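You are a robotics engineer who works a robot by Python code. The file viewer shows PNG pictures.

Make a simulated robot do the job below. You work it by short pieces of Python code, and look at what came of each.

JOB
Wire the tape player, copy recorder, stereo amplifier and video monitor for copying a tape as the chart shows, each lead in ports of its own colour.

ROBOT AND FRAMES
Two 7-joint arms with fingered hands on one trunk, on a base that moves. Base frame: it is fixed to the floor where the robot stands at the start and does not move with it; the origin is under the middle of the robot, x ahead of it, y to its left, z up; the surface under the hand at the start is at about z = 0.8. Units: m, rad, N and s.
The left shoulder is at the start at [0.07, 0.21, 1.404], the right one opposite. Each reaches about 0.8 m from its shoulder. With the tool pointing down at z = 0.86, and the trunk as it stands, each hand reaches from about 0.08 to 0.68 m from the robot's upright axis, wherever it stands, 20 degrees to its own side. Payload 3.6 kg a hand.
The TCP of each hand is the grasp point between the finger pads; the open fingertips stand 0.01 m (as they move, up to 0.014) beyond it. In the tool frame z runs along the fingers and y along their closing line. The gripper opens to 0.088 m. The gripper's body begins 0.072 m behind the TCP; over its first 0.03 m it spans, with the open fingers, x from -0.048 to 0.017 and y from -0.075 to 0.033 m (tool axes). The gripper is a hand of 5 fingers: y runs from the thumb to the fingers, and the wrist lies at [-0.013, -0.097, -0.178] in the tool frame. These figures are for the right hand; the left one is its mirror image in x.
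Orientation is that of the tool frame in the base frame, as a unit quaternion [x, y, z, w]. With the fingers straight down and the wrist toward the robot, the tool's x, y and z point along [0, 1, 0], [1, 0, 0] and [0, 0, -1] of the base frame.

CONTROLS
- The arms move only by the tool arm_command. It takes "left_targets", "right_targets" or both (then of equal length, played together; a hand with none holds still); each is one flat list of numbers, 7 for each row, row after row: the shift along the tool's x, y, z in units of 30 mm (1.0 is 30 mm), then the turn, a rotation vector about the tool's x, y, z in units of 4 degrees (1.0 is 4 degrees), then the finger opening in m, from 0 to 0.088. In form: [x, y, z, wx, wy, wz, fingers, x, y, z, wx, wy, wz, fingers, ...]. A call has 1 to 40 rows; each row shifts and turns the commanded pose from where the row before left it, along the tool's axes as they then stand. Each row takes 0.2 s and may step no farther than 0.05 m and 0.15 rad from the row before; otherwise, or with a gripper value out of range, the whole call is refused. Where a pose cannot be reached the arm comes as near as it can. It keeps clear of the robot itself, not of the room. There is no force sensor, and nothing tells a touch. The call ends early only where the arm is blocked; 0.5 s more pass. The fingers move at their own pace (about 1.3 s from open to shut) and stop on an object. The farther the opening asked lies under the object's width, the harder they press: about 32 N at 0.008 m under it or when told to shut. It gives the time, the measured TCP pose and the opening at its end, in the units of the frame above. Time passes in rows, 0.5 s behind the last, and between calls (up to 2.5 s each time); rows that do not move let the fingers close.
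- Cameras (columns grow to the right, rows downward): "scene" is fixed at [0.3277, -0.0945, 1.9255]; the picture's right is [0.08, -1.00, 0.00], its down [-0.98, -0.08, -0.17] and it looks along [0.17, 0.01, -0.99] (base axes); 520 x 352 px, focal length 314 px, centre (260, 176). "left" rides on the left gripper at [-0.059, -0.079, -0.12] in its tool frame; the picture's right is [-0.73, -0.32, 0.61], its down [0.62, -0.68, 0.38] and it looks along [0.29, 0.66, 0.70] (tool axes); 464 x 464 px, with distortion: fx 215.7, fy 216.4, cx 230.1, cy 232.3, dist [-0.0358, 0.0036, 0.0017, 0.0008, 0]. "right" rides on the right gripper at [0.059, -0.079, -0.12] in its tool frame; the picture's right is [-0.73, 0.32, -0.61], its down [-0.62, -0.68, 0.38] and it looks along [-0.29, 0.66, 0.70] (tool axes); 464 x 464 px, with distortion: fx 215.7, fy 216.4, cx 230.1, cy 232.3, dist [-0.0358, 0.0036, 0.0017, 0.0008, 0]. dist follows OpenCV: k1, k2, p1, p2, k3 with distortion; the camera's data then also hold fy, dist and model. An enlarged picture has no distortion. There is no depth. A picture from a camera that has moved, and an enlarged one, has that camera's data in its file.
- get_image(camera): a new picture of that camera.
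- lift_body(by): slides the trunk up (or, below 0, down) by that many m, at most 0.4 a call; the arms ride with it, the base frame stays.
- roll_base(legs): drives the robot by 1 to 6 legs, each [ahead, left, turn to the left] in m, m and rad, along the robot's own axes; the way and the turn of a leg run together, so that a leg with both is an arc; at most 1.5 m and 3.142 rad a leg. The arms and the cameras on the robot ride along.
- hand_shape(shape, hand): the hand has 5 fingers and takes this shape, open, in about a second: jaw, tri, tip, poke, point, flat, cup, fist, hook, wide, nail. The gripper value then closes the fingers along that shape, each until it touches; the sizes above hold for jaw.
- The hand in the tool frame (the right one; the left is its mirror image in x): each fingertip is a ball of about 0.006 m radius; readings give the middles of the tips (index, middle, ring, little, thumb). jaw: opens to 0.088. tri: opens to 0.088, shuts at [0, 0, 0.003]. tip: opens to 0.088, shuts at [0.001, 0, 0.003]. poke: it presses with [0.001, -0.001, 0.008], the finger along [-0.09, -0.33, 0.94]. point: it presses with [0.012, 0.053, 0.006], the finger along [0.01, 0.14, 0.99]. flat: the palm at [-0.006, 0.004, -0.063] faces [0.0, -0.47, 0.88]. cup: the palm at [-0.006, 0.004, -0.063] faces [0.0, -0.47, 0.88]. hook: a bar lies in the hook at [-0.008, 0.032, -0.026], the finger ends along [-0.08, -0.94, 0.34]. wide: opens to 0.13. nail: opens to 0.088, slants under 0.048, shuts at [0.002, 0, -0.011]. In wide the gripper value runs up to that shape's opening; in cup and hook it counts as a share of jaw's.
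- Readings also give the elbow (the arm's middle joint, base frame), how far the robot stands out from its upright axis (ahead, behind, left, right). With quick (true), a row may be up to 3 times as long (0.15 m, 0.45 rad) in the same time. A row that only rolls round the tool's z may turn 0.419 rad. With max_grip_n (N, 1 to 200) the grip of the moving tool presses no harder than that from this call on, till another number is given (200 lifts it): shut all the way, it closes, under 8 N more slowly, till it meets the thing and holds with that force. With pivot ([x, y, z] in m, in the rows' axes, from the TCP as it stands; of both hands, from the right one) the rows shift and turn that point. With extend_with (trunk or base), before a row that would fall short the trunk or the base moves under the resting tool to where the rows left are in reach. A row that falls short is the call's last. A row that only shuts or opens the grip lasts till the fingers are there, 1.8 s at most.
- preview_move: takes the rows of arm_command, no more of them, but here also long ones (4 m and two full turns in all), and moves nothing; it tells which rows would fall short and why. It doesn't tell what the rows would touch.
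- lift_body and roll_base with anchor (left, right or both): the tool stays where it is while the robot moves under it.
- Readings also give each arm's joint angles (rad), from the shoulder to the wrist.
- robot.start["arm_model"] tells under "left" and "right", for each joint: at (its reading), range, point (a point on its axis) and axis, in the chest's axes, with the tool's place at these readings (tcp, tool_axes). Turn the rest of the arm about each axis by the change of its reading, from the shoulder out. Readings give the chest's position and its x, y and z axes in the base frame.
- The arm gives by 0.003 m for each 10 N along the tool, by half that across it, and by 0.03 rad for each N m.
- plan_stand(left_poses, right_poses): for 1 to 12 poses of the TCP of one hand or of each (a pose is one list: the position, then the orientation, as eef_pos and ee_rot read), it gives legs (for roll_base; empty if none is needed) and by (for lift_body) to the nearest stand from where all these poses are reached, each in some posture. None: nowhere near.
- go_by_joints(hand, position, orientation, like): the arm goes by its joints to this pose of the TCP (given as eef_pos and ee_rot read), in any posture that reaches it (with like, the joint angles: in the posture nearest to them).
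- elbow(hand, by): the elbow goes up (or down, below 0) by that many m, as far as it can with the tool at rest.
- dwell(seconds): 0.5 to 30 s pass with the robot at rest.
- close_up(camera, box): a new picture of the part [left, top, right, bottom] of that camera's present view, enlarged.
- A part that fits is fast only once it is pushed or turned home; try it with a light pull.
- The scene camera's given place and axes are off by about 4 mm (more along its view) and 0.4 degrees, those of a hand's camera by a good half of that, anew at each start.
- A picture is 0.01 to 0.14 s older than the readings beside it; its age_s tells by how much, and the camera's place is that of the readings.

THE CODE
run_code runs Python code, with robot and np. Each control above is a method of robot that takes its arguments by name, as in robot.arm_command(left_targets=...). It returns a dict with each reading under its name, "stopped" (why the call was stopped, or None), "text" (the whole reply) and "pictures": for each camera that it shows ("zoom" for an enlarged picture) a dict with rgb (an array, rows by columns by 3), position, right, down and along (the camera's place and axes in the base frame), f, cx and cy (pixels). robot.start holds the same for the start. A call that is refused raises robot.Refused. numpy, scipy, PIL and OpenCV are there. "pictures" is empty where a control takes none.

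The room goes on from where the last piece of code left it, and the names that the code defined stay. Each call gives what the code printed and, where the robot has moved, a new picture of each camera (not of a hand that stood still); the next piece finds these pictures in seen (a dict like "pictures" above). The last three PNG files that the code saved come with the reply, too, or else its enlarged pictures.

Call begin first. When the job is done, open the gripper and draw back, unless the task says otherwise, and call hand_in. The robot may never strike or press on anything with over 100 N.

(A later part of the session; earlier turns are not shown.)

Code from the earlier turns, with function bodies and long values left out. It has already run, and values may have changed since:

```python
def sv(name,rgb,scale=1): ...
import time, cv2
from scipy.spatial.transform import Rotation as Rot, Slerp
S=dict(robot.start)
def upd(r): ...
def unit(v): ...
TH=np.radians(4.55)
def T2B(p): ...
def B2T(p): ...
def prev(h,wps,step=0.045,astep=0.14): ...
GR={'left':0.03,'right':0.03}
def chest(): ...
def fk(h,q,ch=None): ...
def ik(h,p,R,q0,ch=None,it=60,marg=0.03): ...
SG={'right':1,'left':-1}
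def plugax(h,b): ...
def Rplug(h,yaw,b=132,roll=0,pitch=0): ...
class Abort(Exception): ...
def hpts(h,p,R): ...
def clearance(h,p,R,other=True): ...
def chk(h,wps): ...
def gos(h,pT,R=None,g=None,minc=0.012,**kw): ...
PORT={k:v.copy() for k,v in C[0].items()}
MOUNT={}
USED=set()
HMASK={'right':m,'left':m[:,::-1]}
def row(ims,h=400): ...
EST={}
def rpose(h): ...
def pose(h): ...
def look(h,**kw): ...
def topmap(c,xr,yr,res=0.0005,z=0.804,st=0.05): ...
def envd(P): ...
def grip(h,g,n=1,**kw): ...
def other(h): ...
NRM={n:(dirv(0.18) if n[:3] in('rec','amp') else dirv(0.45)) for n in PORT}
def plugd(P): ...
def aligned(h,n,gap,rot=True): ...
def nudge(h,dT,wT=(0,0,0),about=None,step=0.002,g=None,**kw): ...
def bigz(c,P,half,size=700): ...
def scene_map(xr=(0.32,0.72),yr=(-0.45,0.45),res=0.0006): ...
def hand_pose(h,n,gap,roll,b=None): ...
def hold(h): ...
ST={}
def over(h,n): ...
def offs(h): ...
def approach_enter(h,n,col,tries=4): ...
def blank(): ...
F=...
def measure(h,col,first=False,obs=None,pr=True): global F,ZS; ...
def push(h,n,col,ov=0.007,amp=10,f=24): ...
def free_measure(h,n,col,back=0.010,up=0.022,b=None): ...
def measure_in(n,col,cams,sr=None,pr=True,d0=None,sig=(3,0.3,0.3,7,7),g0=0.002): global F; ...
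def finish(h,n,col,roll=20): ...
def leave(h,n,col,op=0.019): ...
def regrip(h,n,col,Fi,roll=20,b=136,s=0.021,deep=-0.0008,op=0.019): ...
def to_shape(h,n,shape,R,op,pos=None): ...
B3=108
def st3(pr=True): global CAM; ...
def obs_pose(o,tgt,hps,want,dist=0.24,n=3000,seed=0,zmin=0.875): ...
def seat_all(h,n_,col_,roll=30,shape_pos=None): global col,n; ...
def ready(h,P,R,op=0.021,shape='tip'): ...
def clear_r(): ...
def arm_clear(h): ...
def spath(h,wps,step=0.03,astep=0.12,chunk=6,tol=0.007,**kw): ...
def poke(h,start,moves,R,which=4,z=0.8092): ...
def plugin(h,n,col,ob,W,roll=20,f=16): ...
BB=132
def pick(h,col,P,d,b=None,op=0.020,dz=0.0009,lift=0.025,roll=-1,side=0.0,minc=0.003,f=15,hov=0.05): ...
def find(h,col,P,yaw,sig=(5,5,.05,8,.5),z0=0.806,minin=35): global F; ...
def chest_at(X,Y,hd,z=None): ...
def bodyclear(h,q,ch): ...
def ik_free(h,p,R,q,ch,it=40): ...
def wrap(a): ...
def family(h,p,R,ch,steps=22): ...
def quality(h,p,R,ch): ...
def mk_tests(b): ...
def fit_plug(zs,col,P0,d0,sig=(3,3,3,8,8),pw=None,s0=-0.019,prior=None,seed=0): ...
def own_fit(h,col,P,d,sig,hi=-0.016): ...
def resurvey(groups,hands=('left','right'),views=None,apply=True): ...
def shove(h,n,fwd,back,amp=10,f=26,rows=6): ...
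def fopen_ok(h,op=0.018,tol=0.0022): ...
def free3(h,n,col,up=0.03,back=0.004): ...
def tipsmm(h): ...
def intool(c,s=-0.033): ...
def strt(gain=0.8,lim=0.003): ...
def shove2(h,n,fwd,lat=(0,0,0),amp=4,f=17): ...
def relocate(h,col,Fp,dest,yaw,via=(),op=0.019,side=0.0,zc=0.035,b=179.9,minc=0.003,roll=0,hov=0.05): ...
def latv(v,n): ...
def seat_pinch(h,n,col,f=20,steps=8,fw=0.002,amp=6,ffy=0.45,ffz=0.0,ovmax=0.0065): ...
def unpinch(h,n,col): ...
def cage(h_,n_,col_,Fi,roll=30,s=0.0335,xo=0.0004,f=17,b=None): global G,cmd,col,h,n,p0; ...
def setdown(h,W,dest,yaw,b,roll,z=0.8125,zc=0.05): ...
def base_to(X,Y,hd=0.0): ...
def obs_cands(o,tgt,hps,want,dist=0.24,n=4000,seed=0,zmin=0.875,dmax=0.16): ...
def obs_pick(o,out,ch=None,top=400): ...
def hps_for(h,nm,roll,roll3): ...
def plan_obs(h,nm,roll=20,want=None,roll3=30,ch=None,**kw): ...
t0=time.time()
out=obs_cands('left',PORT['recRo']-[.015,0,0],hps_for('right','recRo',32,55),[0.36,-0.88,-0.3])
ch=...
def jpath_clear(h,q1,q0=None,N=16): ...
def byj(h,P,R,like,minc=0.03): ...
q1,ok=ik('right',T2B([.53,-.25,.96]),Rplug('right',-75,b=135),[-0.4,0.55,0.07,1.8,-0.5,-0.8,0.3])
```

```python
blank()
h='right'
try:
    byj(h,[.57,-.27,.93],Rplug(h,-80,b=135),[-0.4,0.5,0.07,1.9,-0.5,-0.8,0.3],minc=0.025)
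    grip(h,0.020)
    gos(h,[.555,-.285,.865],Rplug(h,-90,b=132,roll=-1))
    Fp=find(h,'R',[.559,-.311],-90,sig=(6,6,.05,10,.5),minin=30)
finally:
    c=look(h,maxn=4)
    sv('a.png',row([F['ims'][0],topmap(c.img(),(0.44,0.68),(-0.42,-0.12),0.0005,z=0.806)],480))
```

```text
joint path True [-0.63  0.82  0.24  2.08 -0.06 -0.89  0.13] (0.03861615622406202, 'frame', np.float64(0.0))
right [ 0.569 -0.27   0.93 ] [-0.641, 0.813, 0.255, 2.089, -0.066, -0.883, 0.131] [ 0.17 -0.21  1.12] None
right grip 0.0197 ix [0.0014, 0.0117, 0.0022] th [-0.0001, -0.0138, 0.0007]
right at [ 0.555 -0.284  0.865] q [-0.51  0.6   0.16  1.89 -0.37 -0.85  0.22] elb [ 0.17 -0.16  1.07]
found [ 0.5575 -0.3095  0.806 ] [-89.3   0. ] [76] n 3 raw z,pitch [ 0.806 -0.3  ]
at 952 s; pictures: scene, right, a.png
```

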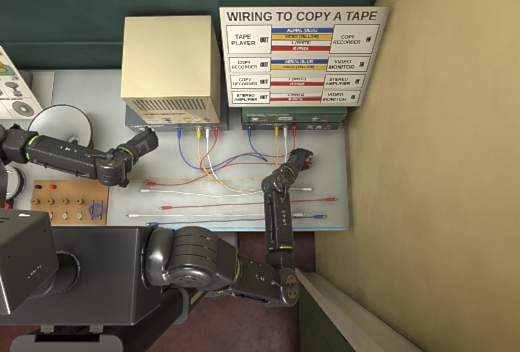

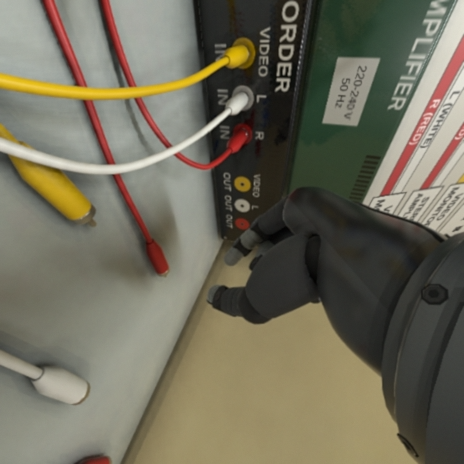

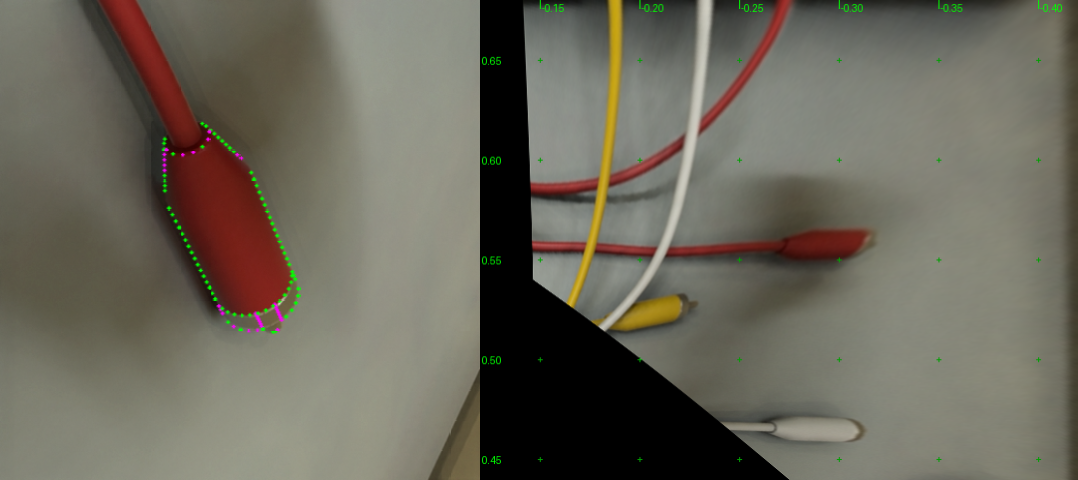

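```python
blank()
h,n,col='right','recRo','R'
def carry(h,W,f=16,minc=0.006):
    W=[(T2B(p),Rplug(h,y,b=BB,roll=r_),0) for p,y,r_ in W]; c=chk(h,W)
    if c[0]<minc: raise Abort('clearance %s'%(c,))
    spath(h,W,step=0.025,astep=0.14,max_grip_n=f); print('w',S[h+'_gripper_width'],'q',np.round(S[h+'_joint angles'],2),'elb',B2T(S[h+'_elbow']).round(2))
    if S[h+'_gripper_width']<0.005: raise Abort('lost the plug')
try:
    ims=pick(h,col,Fp['P'],Fp['d'])
    carry(h,[([.605,-.325,.843],-45,20)])
    print(arm_clear(h))
    cp=S['chest position']; cR=np.array(S['chest axes']); d=T2B([.20,.14,cp[2]])-cp
    r=upd(robot.roll_base(legs=[[float(d@cR[0]),float(d@cR[1]),0.0]],anchor='right')); EST.clear(); print(r['stopped'],B2T(S['chest position']),B2T(rpose(h)[0]),S[h+'_gripper_width'],S[h+'_joint angles'],B2T(S[h+'_elbow']),arm_clear(h))
finally:
    sv('a.png',row(ims,400))
```

```text
pick err [-2.6  0.7  0.8] n 1 inl [41] thumb x 0.0001
pick err [-1.3  0.3  0. ] n 1 inl [42] thumb x -0.0006
right grip 0.0125 ix [0.0012, 0.0099, 0.0028] th [0.0001, -0.011, 0.0021]
right grip 0.0108 ix [0.0002, 0.0091, 0.0033] th [0.0001, -0.011, 0.0021]
lifted w 0.0095 offs [0.7, 1.5] inl [32] dx [ 0.   0.1 -1.1  0.1  1.5]
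w 0.0093 q [-0.29  1.26 -0.41  1.55  0.15 -0.27 -0.14] elb [ 0.26 -0.27  1.19]
(0.11611190760406827, 'frame')
None [0.1991 0.1406 1.2966] [ 0.6059 -0.3242  0.8422] 0.0103 [-0.3, 1.154, -0.386, 1.782, 0.042, -0.545, -0.127] [ 0.2537 -0.3446  1.1619] (0.046906037753375665, 'wall')
at 964 s; pictures: scene, right, left, a.png
```

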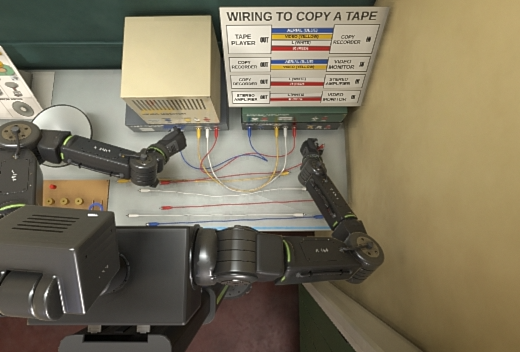

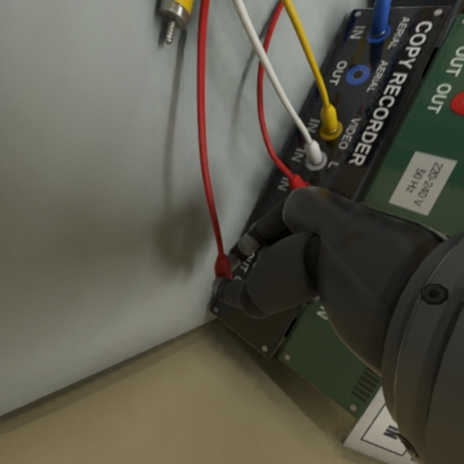

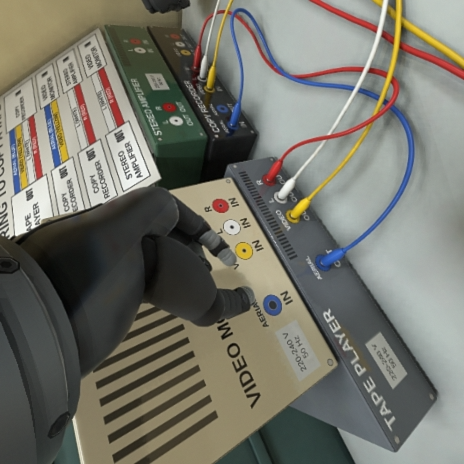

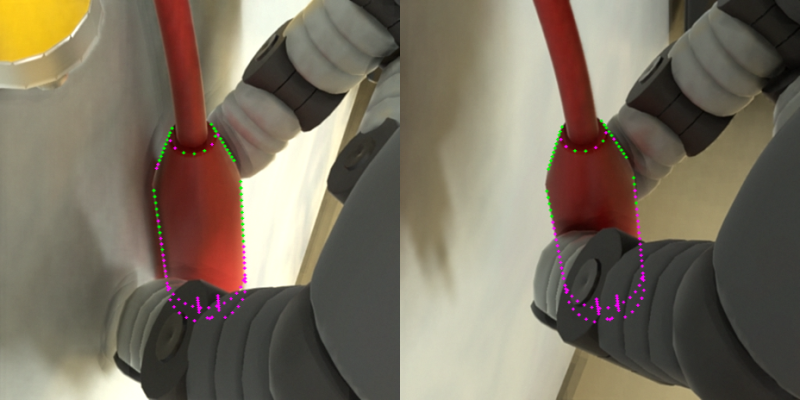

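```python
blank()
try:
    upd(robot.elbow(hand='right',by=-0.05)); EST.clear(); print(S[h+'_joint angles'],B2T(S[h+'_elbow']),arm_clear(h))
    ob=plan_obs(h,n,roll=33,roll3=55)
    print(prev('left',[(T2B([.56,-.05,1.0]),ob[2],GR['left']),(ob[1],ob[2],GR['left'])])[:200])
    gos('left',[.56,-.05,1.0],ob[2],pr=False)
    plugin(h,n,col,ob,[],roll=33)
    print(B2T(S[h+'_elbow']),arm_clear(h))
finally:
    sv('a.png',row(F['ims'],450))
```

```text
[-0.403, 0.942, -0.106, 1.778, 0.236, -0.574, -0.56] [ 0.2193 -0.3144  1.1179] (0.0645555595207588, 'frame')
obs [ 0.597 -0.206  0.97 ] [-41.14   0.28 -22.16   0.34 328.88 241.46] [ 0.36 -0.87 -0.33] [ 1.01 -0.24 -1.82  1.17 -0.49 -0.16  0.27]
every row is in reach
left fingertips at the last pose, as now bent (base frame): [[0.604, -0.171, 0.97], [0.585, -0.132, 0.991], [0.586, -0.13, 1.007], [0.585, -0.128, 1.018], [0.623, -0.144, 0.971]]
w 0.0079 q [-0.276, 1.094, -0.162, 1.464, 1.611, -0.503, -2.468]
gap 31.9 lat -6.06 0.39 yp [-6.1 -3.6] inl [35, 31] hold 19.5 offs [-0.3, 2.0] w 0.008 n 3 4
[ 0.2542 -0.3404  1.1498] (0.03350238814347361, 'wall')
at 974 s; pictures: scene, right, left, a.png
```

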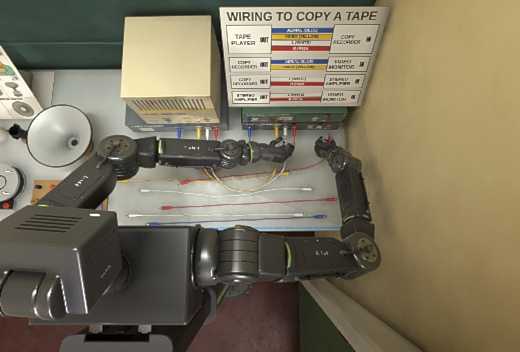

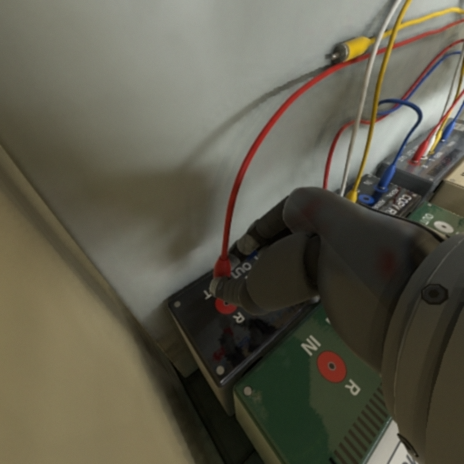

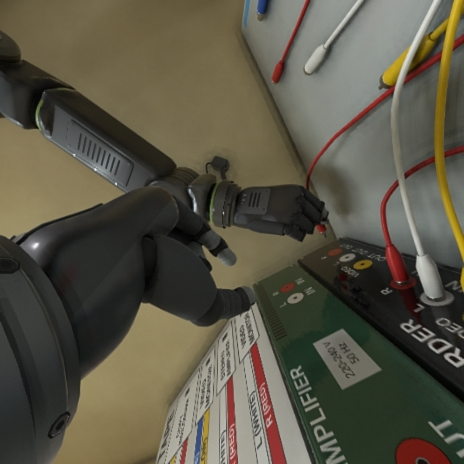

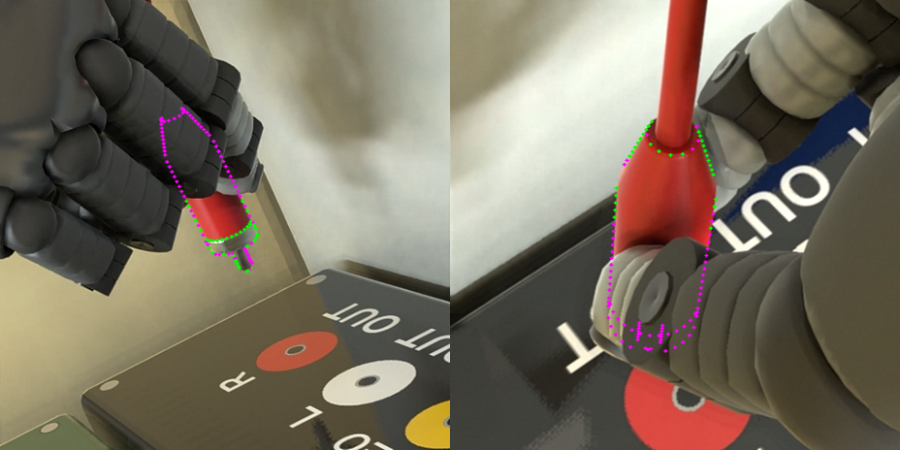

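```python
blank()
try:
    p,R=aligned(h,n,0.0130,rot=True); print(clearance(h,p,R)); print(prev(h,[(p,R,0.0)])[:100])
    if clearance(h,p,R)[0]<0.012: raise Abort('wall')
    approach_enter(h,n,col); print(S[h+'_joint angles'],arm_clear(h),clearance(h,*pose(h)))
finally:
    sv('a.png',row(F['ims'],450))
```

```text
(0.01553597100708828, 'wall:cam')
every row is in reach
right fingertips at the last pose, as now bent (base frame): [[0.679, -0.298, 
gap 13.6 lat -1.48 0.40 yp [-3.3 -0.6] inl [28, 36] hold 17.9 offs [-0.3, 0.4] w 0.0116 n 1 4
gap 7.5 lat 0.05 0.13 yp [-3.1  0.9] inl [30, 39] hold 18.6 offs [-0.1, 2.0] w 0.0076 n 2 4
[-0.155, 0.977, -0.127, 1.319, 1.735, -0.635, -2.852] (0.020073838422400174, 'wall') (0.012524858958066622, 'wall:cam')
at 979 s; pictures: scene, right, a.png
```

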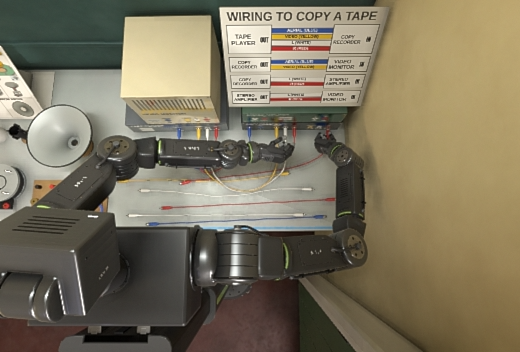

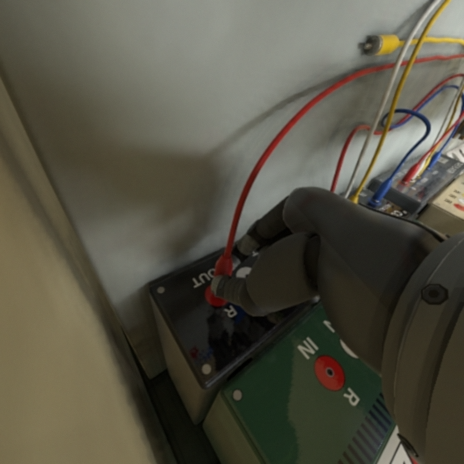

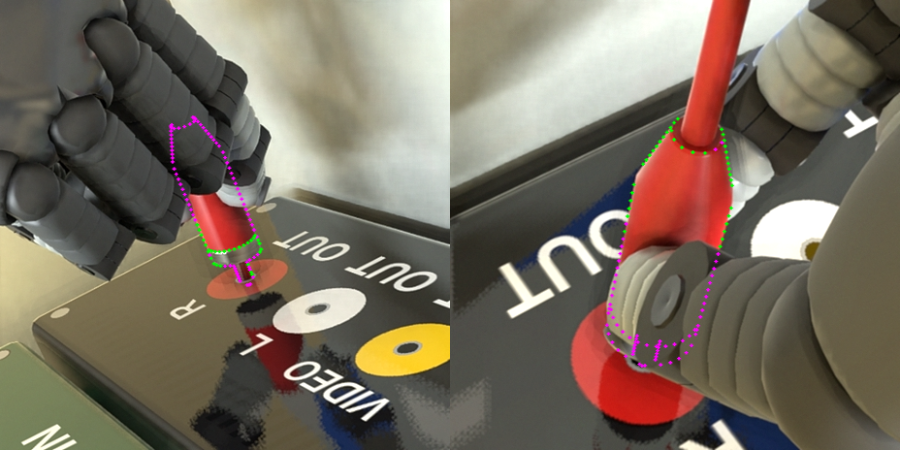

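```python
blank()
try:
    nudge(h,0.001*NRM[n],wT=-9*NRM[n],about=PORT[n]); ST['cmd']+=0.001; measure(h,col); print(S[h+'_joint angles'],arm_clear(h),clearance(h,*pose(h)))
    ok=seat_pinch(h,n,col,amp=5,ffy=0.35); print(ok,S[h+'_joint angles'])
finally:
    sv('a.png',row(F['ims'],450))
```

```text
gap 6.3 lat -0.27 -0.03 yp [-0.9  3.5] inl [26, 40] hold 18.2 offs [0.3, 1.1] w 0.0078 n 2 4
[-0.157, 1.018, -0.195, 1.384, 1.557, -0.552, -2.752] (0.03579952828612625, 'wall') (0.016036458214755158, 'wall:cam')
gap 5.3 lat -0.12 0.04 yp [-1.1  1.7] inl [25, 38] hold 18.0 offs [-0.4, 0.9] w 0.0079 n 2 4
    overdrive 3.3 drift [ 0.   0.6 -0.6]
gap 4.5 lat -0.24 0.09 yp [2.  0.2] inl [27, 41] hold 18.0 offs [-0.8, 2.6] w 0.008 n 2 4
    overdrive 4.6 drift [ 0.  -0.2 -0.6]
gap 3.5 lat -0.06 0.06 yp [-0.6 -0.6] inl [21, 41] hold 16.8 offs [-0.2, 1.5] w 0.0081 n 2 4
    overdrive 4.3 drift [ 0.  1. -0.]
gap 1.2 lat 0.19 0.01 yp [ 0.7 -0.2] inl [15, 40] hold 16.1 offs [-0.2, 1.6] w 0.0081 n 1 4
    overdrive 3.3 drift [ 0.   1.1 -0.2]
gap -0.1 lat 0.68 0.14 yp [ 2.1 -0.6] inl [14, 30] hold 14.7 offs [-0.3, 2.1] w 0.0081 n 1 4
    overdrive 2.6 drift [ 0.   1.9 -0.2]
True [-0.03, 1.11, -0.431, 1.346, 1.709, -0.459, -2.775]
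at 992 s; pictures: scene, right, a.png
```

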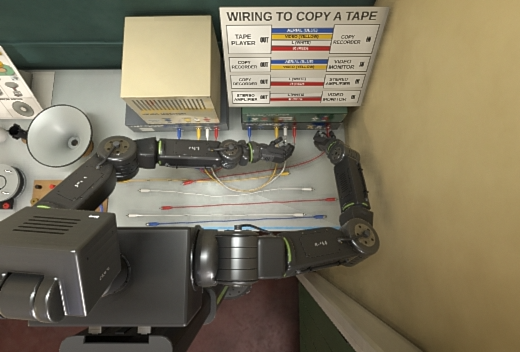

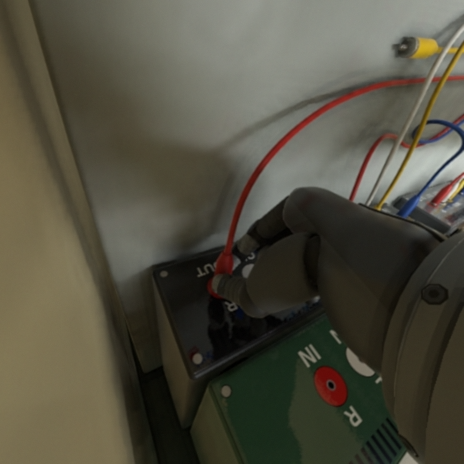

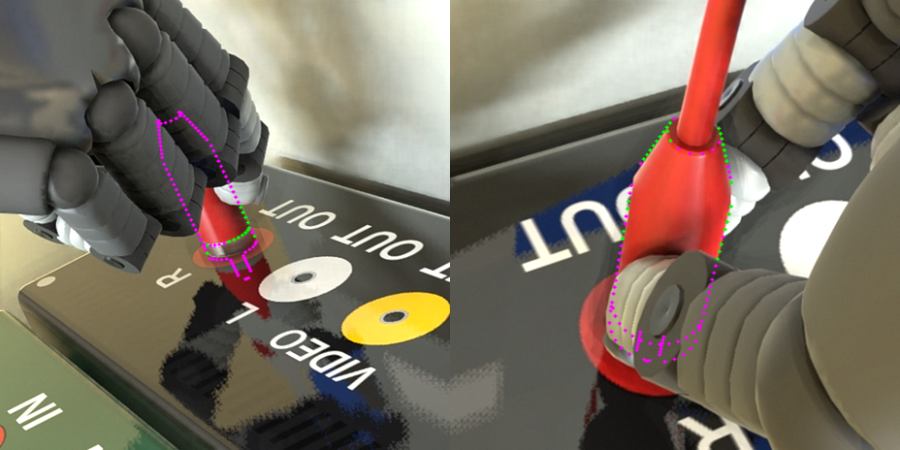

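```python
blank()
try:
    e=np.clip(0.85*latv((F['d']-NRM[n])*(hold(h)+0.005),n),-0.002,0.002)
    shove2(h,n,0.0015,e,amp=3,f=20); ST['cmd']+=0.0015; measure(h,col)
    Fi=unpinch(h,n,col)
finally:
    o=look(other(h),maxn=4)
    sv('a.png',row(F['ims']+[bigz(o,PORT[n]-[0.003,0,0],0.014)[1]],450))
```

```text
gap -0.1 lat 0.57 0.18 yp [ 1.2 -0.1] inl [12, 35] hold 14.3 offs [-0.2, 2.2] w 0.0082 n 1 4
right grip 0.0168 ix [0.0001, 0.0146, 0.0025] th [-0.0006, -0.0152, 0.0028]
recRo free: gap -0.1 yp [-0.4  1.1] inl [25, 80]
at 998 s; pictures: scene, right, a.png
```

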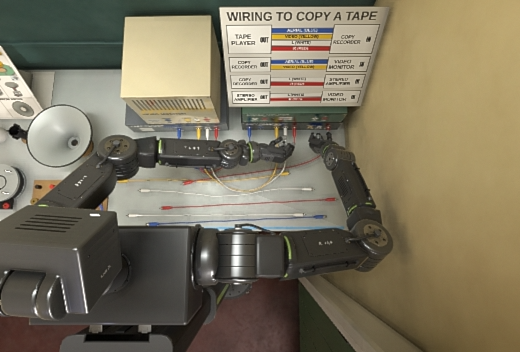

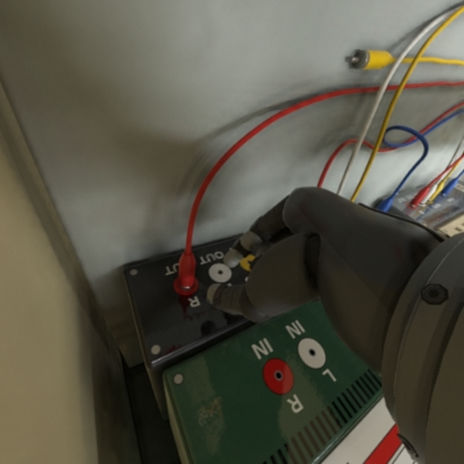

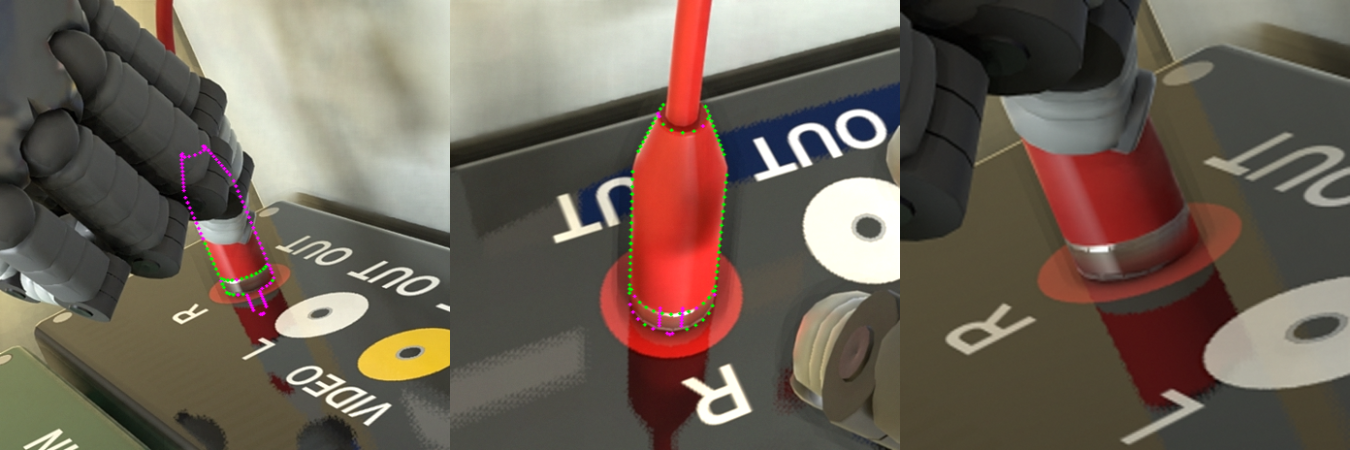

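```python
blank()
USED.add('recRo')
def base_anchor(X,Y,hand='right'):
    cp=S['chest position']; cR=np.array(S['chest axes']); d=T2B([X,Y,cp[2]])-cp; a=TH-np.arctan2(cR[0][1],cR[0][0])
    r=upd(robot.roll_base(legs=[[float(d@cR[0]),float(d@cR[1]),float(a)]],anchor=hand)); EST.clear(); print(r['stopped'],'base',B2T(S['chest position']).round(3),'w',S[hand+'_gripper_width'],'q',np.round(S[hand+'_joint angles'],2),B2T(S[hand+'_elbow']).round(2),arm_clear(hand))
h='right'
try:
    gos('left',[.57,-.15,.99],pr=False)
    gos(h,[.61,-.335,.905],Rplug(h,-25,b=132,roll=25))
    base_to(.20,.226)
    gos(h,[.56,-.28,.90],Rplug(h,-70,b=132,roll=5))
    gos(h,[.465,-.28,.868],Rplug(h,-90,b=132,roll=-1),g=0.020)
    Fp=find(h,'W',[.466,-.305],-90,sig=(6,6,.05,10,.5),minin=30)
finally:
    c=look(h,maxn=4)
    sv('a.png',row([F['ims'][0],topmap(c.img(),(0.38,0.68),(-0.42,-0.12),0.0005,z=0.806)],480)); sv('b.png',scene_map())
```

```text
right at [ 0.61  -0.334  0.907] q [-0.65  1.18  0.14  1.89  0.76 -0.47 -1.09] elb [ 0.22 -0.35  1.19]
base [0.1999 0.2281 1.2971] -0.0 None
right at [ 0.56  -0.283  0.899] q [-0.54  0.45  0.44  1.98  0.22 -0.71 -0.68] elb [ 0.15 -0.13  1.05]
right at [ 0.464 -0.282  0.867] q [-0.65  0.12  0.52  2.04 -0.19 -0.6  -0.35] elb [ 0.11 -0.03  1.04]
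found [ 0.4655 -0.3035  0.806 ] [-92.4   0. ] [66] n 4 raw z,pitch [0.806 0.   ]
at 1007 s; pictures: scene, right, left, a.png, b.png
```

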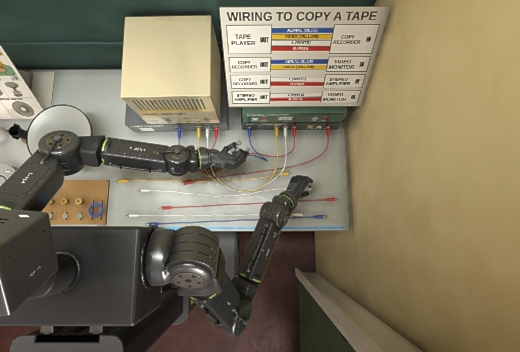

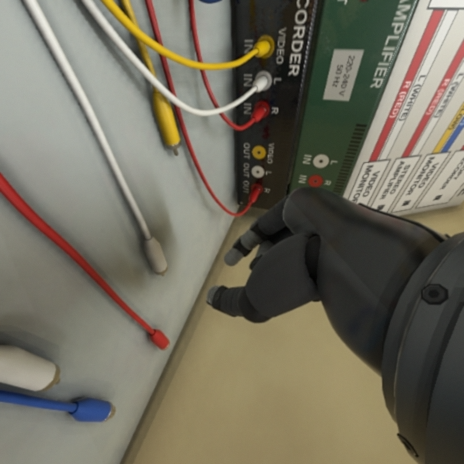

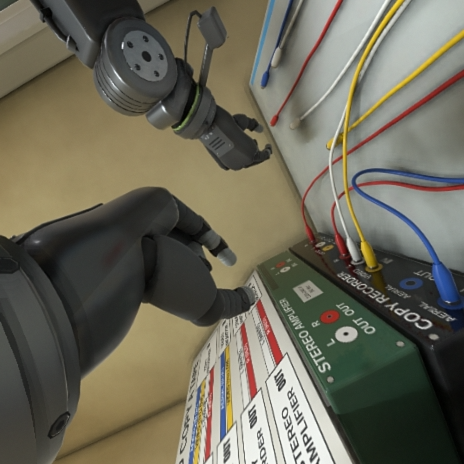

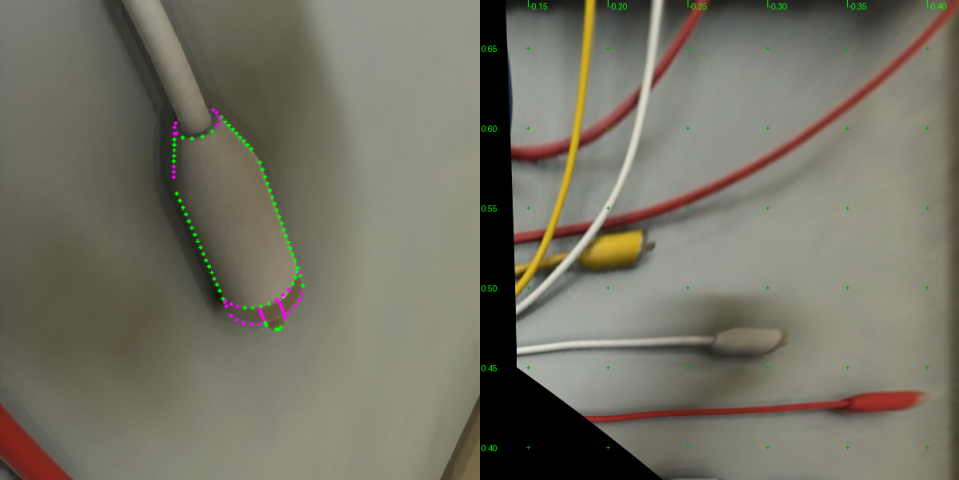

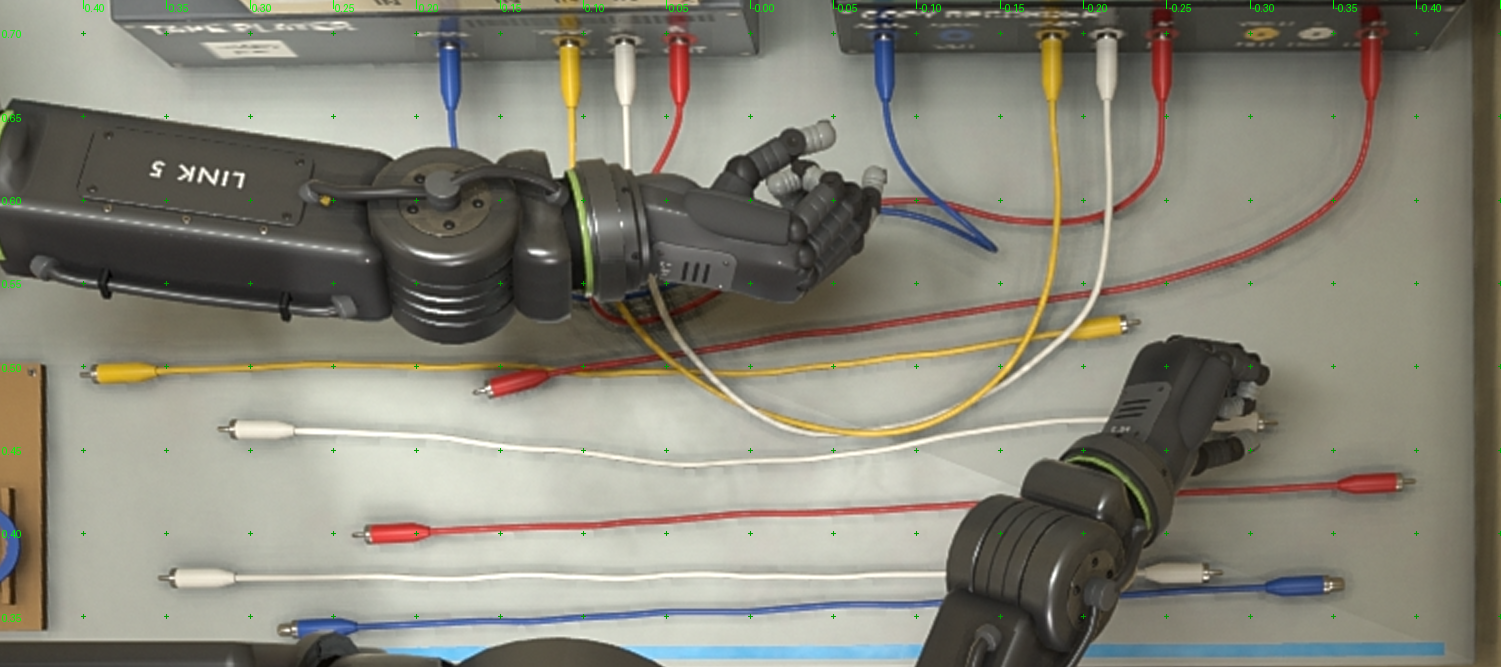

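```python
blank()
c=look('right',maxn=4); o=look('left',maxn=4)
Pq=np.array([.522,-.2,.81])
sv('a.png',row([bigz(c,Pq,0.06)[1],bigz(o,Pq,0.08)[1]],650))
```

```text
at 1007 s; pictures: a.png
```

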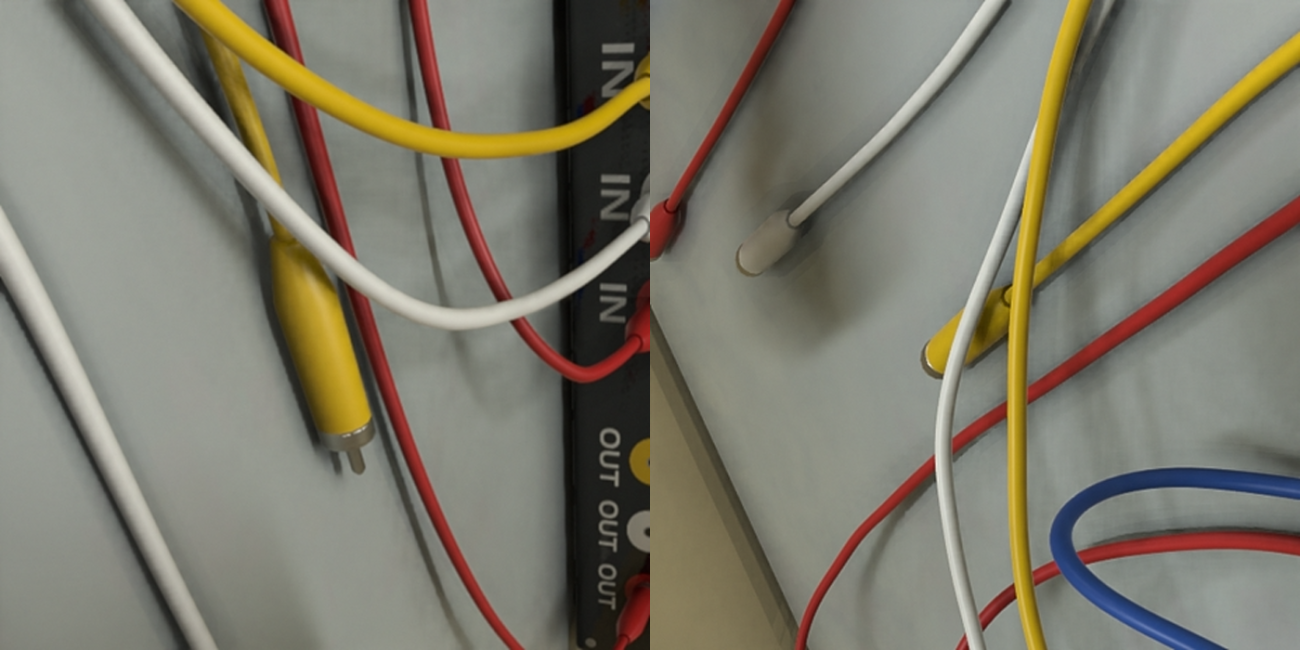

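```python
blank()
h,n,col='right','recLo','W'
try:
    ims=pick(h,col,Fp['P'],Fp['d'])
    carry(h,[([.475,-.40,.838],-88,3),([.55,-.385,.85],-55,15),([.605,-.345,.852],-25,25)],minc=0.012)
    base_anchor(.20,.145)
    ob=plan_obs(h,n,roll=27,roll3=35)
    plugin(h,n,col,ob,[],roll=27)
    print(B2T(S[h+'_elbow']),arm_clear(h))
finally:
    sv('a.png',row(ims+F['ims'],380))
```

```text
pick err [-0.7 -0.3  0.5] n 4 inl [45] thumb x -0.0001
right grip 0.0104 ix [0.0001, 0.0098, 0.0034] th [-0.0004, -0.0094, 0.0018]
right grip 0.0105 ix [0.0007, 0.0093, 0.0027] th [0.0003, -0.0095, 0.0026]
lifted w 0.0092 offs [1.1, 1.4] inl [32] dx [-0.   0.  -1.5  0.7  0.6]
w 0.0085 q [ 0.06  1.42 -0.9   1.42  0.03  0.08 -0.12] elb [ 0.29 -0.28  1.23]
None base [0.2   0.144 1.296] w 0.0084 q [-0.12  1.4  -0.72  1.7   0.   -0.19 -0.13] [ 0.28 -0.36  1.22] (0.027045328050497433, 'wall')
obs [ 0.604 -0.202  0.949] [-40.19  -4.12 -21.13   0.31 328.6  254.11] [ 0.37 -0.88 -0.29] [ 0.86 -0.24 -1.67  1.06 -0.19 -0.   -0.18]
w 0.0086 q [0.731, 1.389, -1.623, 1.508, -0.033, 0.178, -0.316]
gap 33.3 lat -1.52 0.90 yp [-2.3  0.6] inl [32, 29] hold 19.6 offs [0.4, 1.8] w 0.0086 n 3 4
[ 0.3218 -0.3543  1.2316] (0.030054477167972507, 'wall')
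at 1024 s; pictures: scene, right, left, a.png
```

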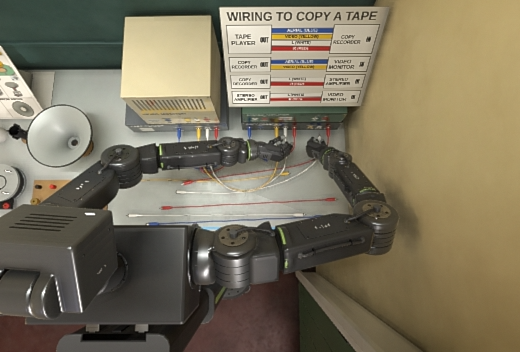

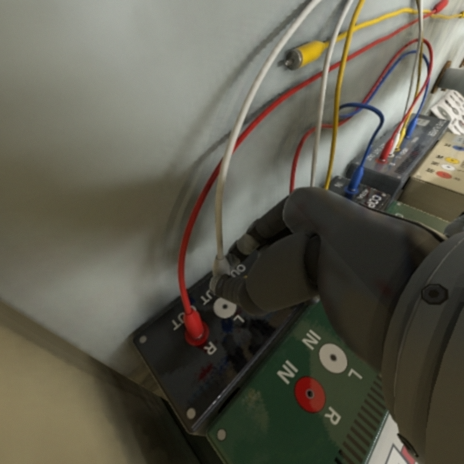

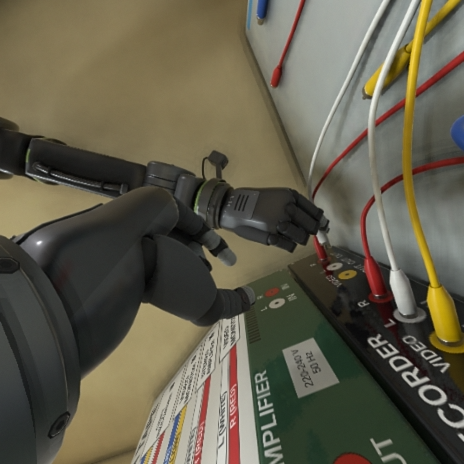

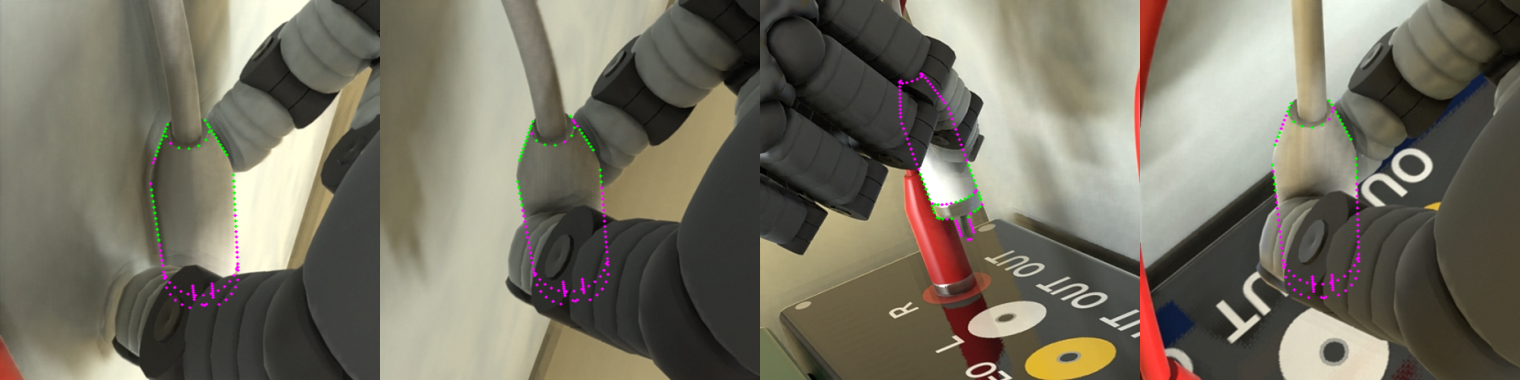

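```python
blank()
def finish_pinch(h,n,col,**kw):
    ok=seat_pinch(h,n,col,**kw)
    if ok and over(h,n)<0.0035 and hold(h)>0.014:
        e=np.clip(0.85*latv((F['d']-NRM[n])*(hold(h)+0.005),n),-0.002,0.002)
        shove2(h,n,0.0015,e,amp=3,f=20); ST['cmd']+=0.0015; measure(h,col)
    Fi=unpinch(h,n,col); o=look(other(h),maxn=4); return Fi,F['ims']+[bigz(o,PORT[n]-[0.003,0,0],0.014)[1]]
ims=[]
try:
    approach_enter(h,n,col); print(S[h+'_joint angles'],arm_clear(h),clearance(h,*pose(h)))
    Fi,ims=finish_pinch(h,n,col,amp=6,ffy=0.35)
finally:
    sv('a.png',row(ims or F['ims'],450))
```

```text
gap 13.1 lat 0.21 0.14 yp [ 1.2 -0.5] inl [33, 34] hold 19.6 offs [0.3, 1.6] w 0.0086 n 3 4
gap 7.2 lat -0.13 0.24 yp [ 0.9 -0.7] inl [20, 31] hold 19.4 offs [0.3, 1.7] w 0.0086 n 4 4
[0.909, 1.319, -1.775, 1.407, -0.197, 0.246, -0.14] (0.03658974501790015, 'wall') (0.03237525046205559, 'right:lit')
gap 5.4 lat -0.38 0.24 yp [-0.1  0.7] inl [27, 36] hold 19.3 offs [0.7, 1.6] w 0.0085 n 3 4
    overdrive 2.1 drift [ 0.   0.5 -0.4]
gap 4.7 lat -0.30 0.12 yp [ 0.1 -0.4] inl [18, 36] hold 18.4 offs [2.1, 1.2] w 0.0086 n 3 4
    overdrive 2.5 drift [ 0.   1.3 -0.1]
gap 4.1 lat -0.23 0.17 yp [1.6 0.1] inl [19, 35] hold 18.4 offs [0.9, 1.9] w 0.0085 n 3 4
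    overdrive 3.9 drift [ 0.   1.  -0.8]
gap 3.5 lat -0.25 0.09 yp [-0.  -1.1] inl [16, 34] hold 17.6 offs [0.9, 1.9] w 0.0086 n 3 4
    overdrive 4.4 drift [ 0.   1.4 -0.3]
gap 0.3 lat 0.01 -0.02 yp [ 1.9 -2.4] inl [14, 35] hold 17.7 offs [-1.1, 2.1] w 0.0077 n 3 4
    overdrive 3.3 drift [0.  0.7 0.1]
gap -0.5 lat -0.10 0.14 yp [1.4 0.3] inl [15, 34] hold 16.7 offs [-0.6, 1.7] w 0.0077 n 3 4
    overdrive 3.7 drift [0.  0.9 0.4]
right grip 0.0194 ix [-0.0008, 0.0138, 0.003] th [-0.0002, -0.0152, 0.0025]
recLo free: gap -0.2 yp [-0.2  0.5] inl [48, 66]
at 1044 s; pictures: scene, right, a.png
```

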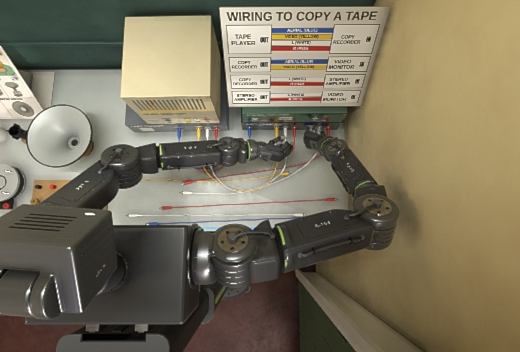

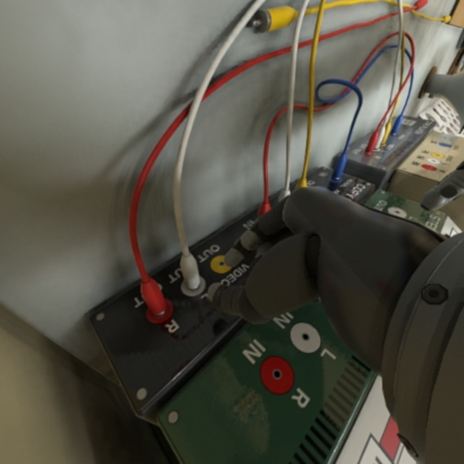

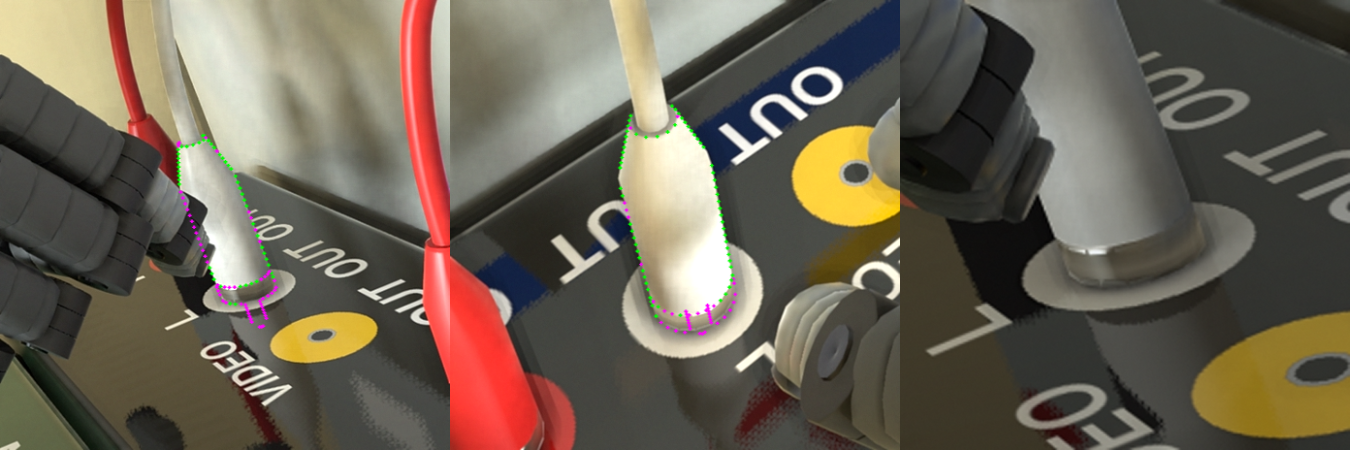

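```python
blank()
USED.add('recLo'); h='right'
try:
    gos('left',[.57,-.13,1.0],pr=False)
    gos(h,[.62,-.315,.905],Rplug(h,-15,b=132,roll=25))
    base_to(.20,.226)
    gos(h,[.56,-.25,.905],Rplug(h,-65,b=132,roll=5))
    gos(h,[.525,-.235,.872],Rplug(h,-82,b=132,roll=-1),g=0.018)
    Fp=find(h,'Y',[.524,-.221],-80,sig=(6,6,.05,10,.5),minin=30)
finally:
    c=look(h,maxn=4)
    sv('a.png',row([F['ims'][0],topmap(c.img(),(0.44,0.68),(-0.38,-0.12),0.0005,z=0.806)],480)); sv('b.png',scene_map())
```

```text
right at [ 0.62  -0.314  0.905] q [ 1.75  1.54 -2.58  1.84  0.04 -0.14 -0.15] elb [ 0.3  -0.37  1.28]
base [0.2005 0.2251 1.2963] 0.0 None
right at [ 0.561 -0.25   0.906] q [ 1.5   1.55 -2.51  2.07 -0.43 -0.9   1.06] elb [ 0.29 -0.29  1.27]
right at [ 0.524 -0.236  0.872] q [ 1.18  1.35 -2.39  2.08 -0.38 -1.33  1.41] elb [ 0.34 -0.28  1.25]
found [ 0.5246 -0.2209  0.806 ] [-82.2   0. ] [70] n 4 raw z,pitch [ 0.806 -0.3  ]
at 1053 s; pictures: scene, right, left, a.png, b.png
```

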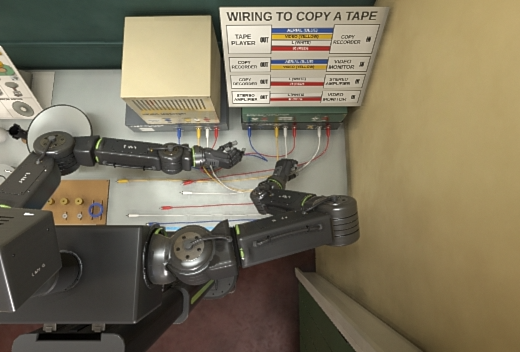

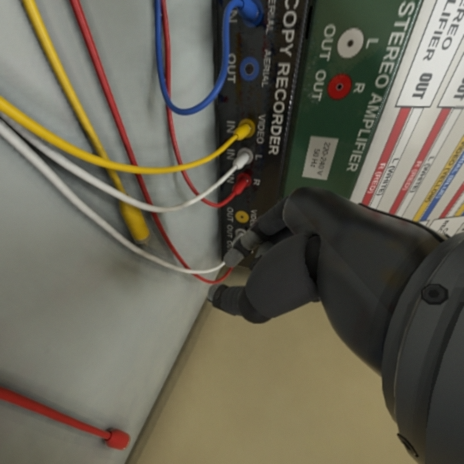

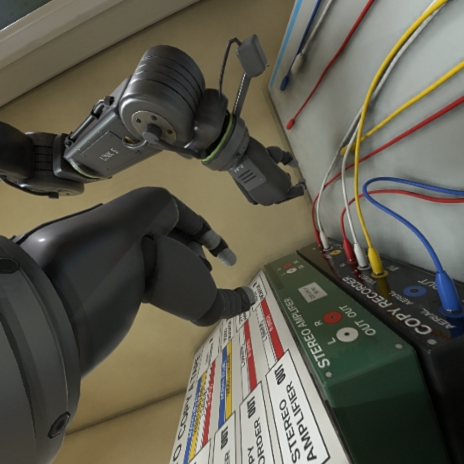

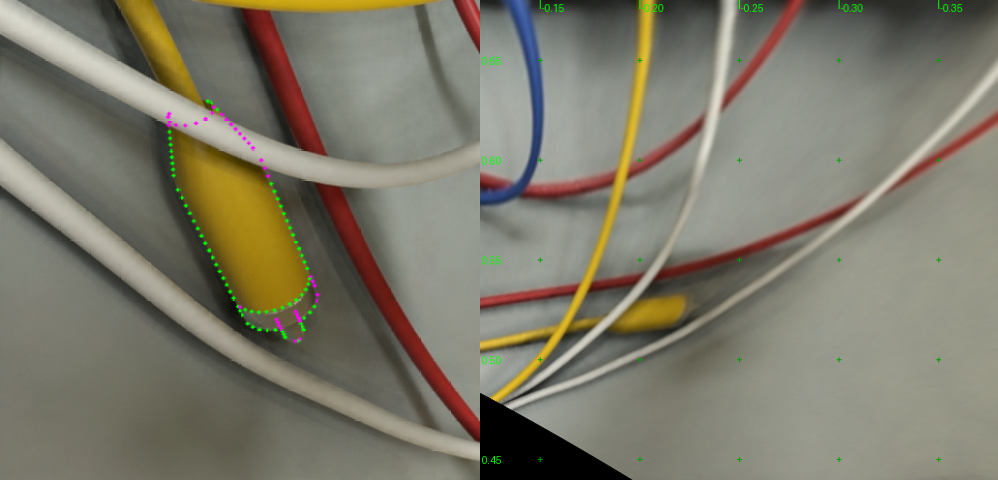

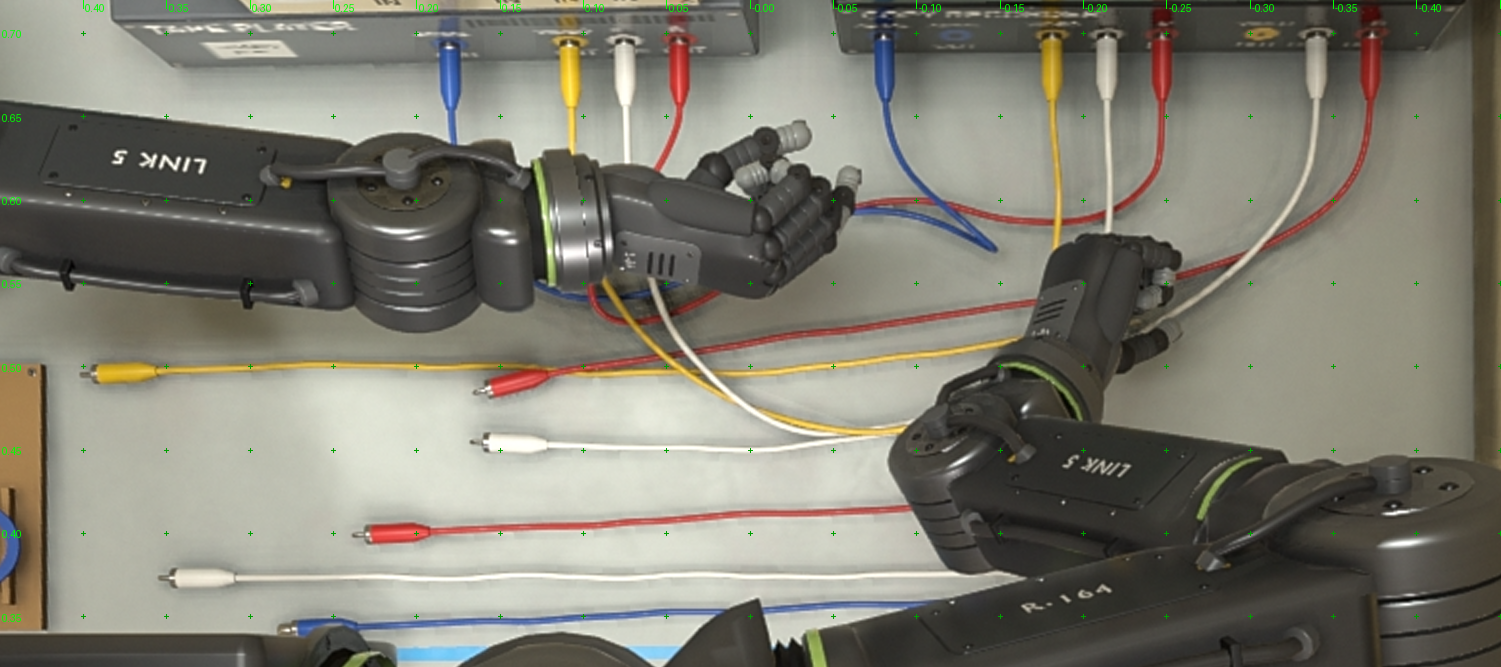

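```python
blank()
upd(robot.elbow(hand='right',by=-0.17)); EST.clear(); print(S['right_joint angles'],B2T(S['right_elbow']),arm_clear('right'))
Rk=Rplug(h,-75,b=160,roll=0)
gos(h,[.53,-.25,.89],Rk)
upd(robot.hand_shape(shape='poke',hand=h)); print(S[h+'_fingertips'],S[h+'_gripper_width'])
c=look(h,maxn=4); o=look('left',maxn=4)
sv('a.png',row([bigz(c,np.array([.535,-.24,.83]),0.07)[1],bigz(o,np.array([.535,-.24,.85]),0.09)[1]],600))
```

```text
[-0.681, 1.042, -0.169, 2.065, -0.504, -1.04, 0.775] [ 0.1898 -0.2435  1.1526] (0.06498975288313903, 'frame')
right at [ 0.531 -0.248  0.89 ] q [-1.18  1.21  0.47  2.01  0.3  -0.45  0.54] elb [ 0.19 -0.27  1.23]
[[0.0018, 0.0036, 0.0045], [-0.0071, -0.0027, -0.0347], [-0.0206, -0.0051, -0.0412], [-0.0317, -0.0069, -0.0457], [0.0115, 0.0022, -0.0305]] 0.0003
at 1059 s; pictures: scene, right, a.png
```

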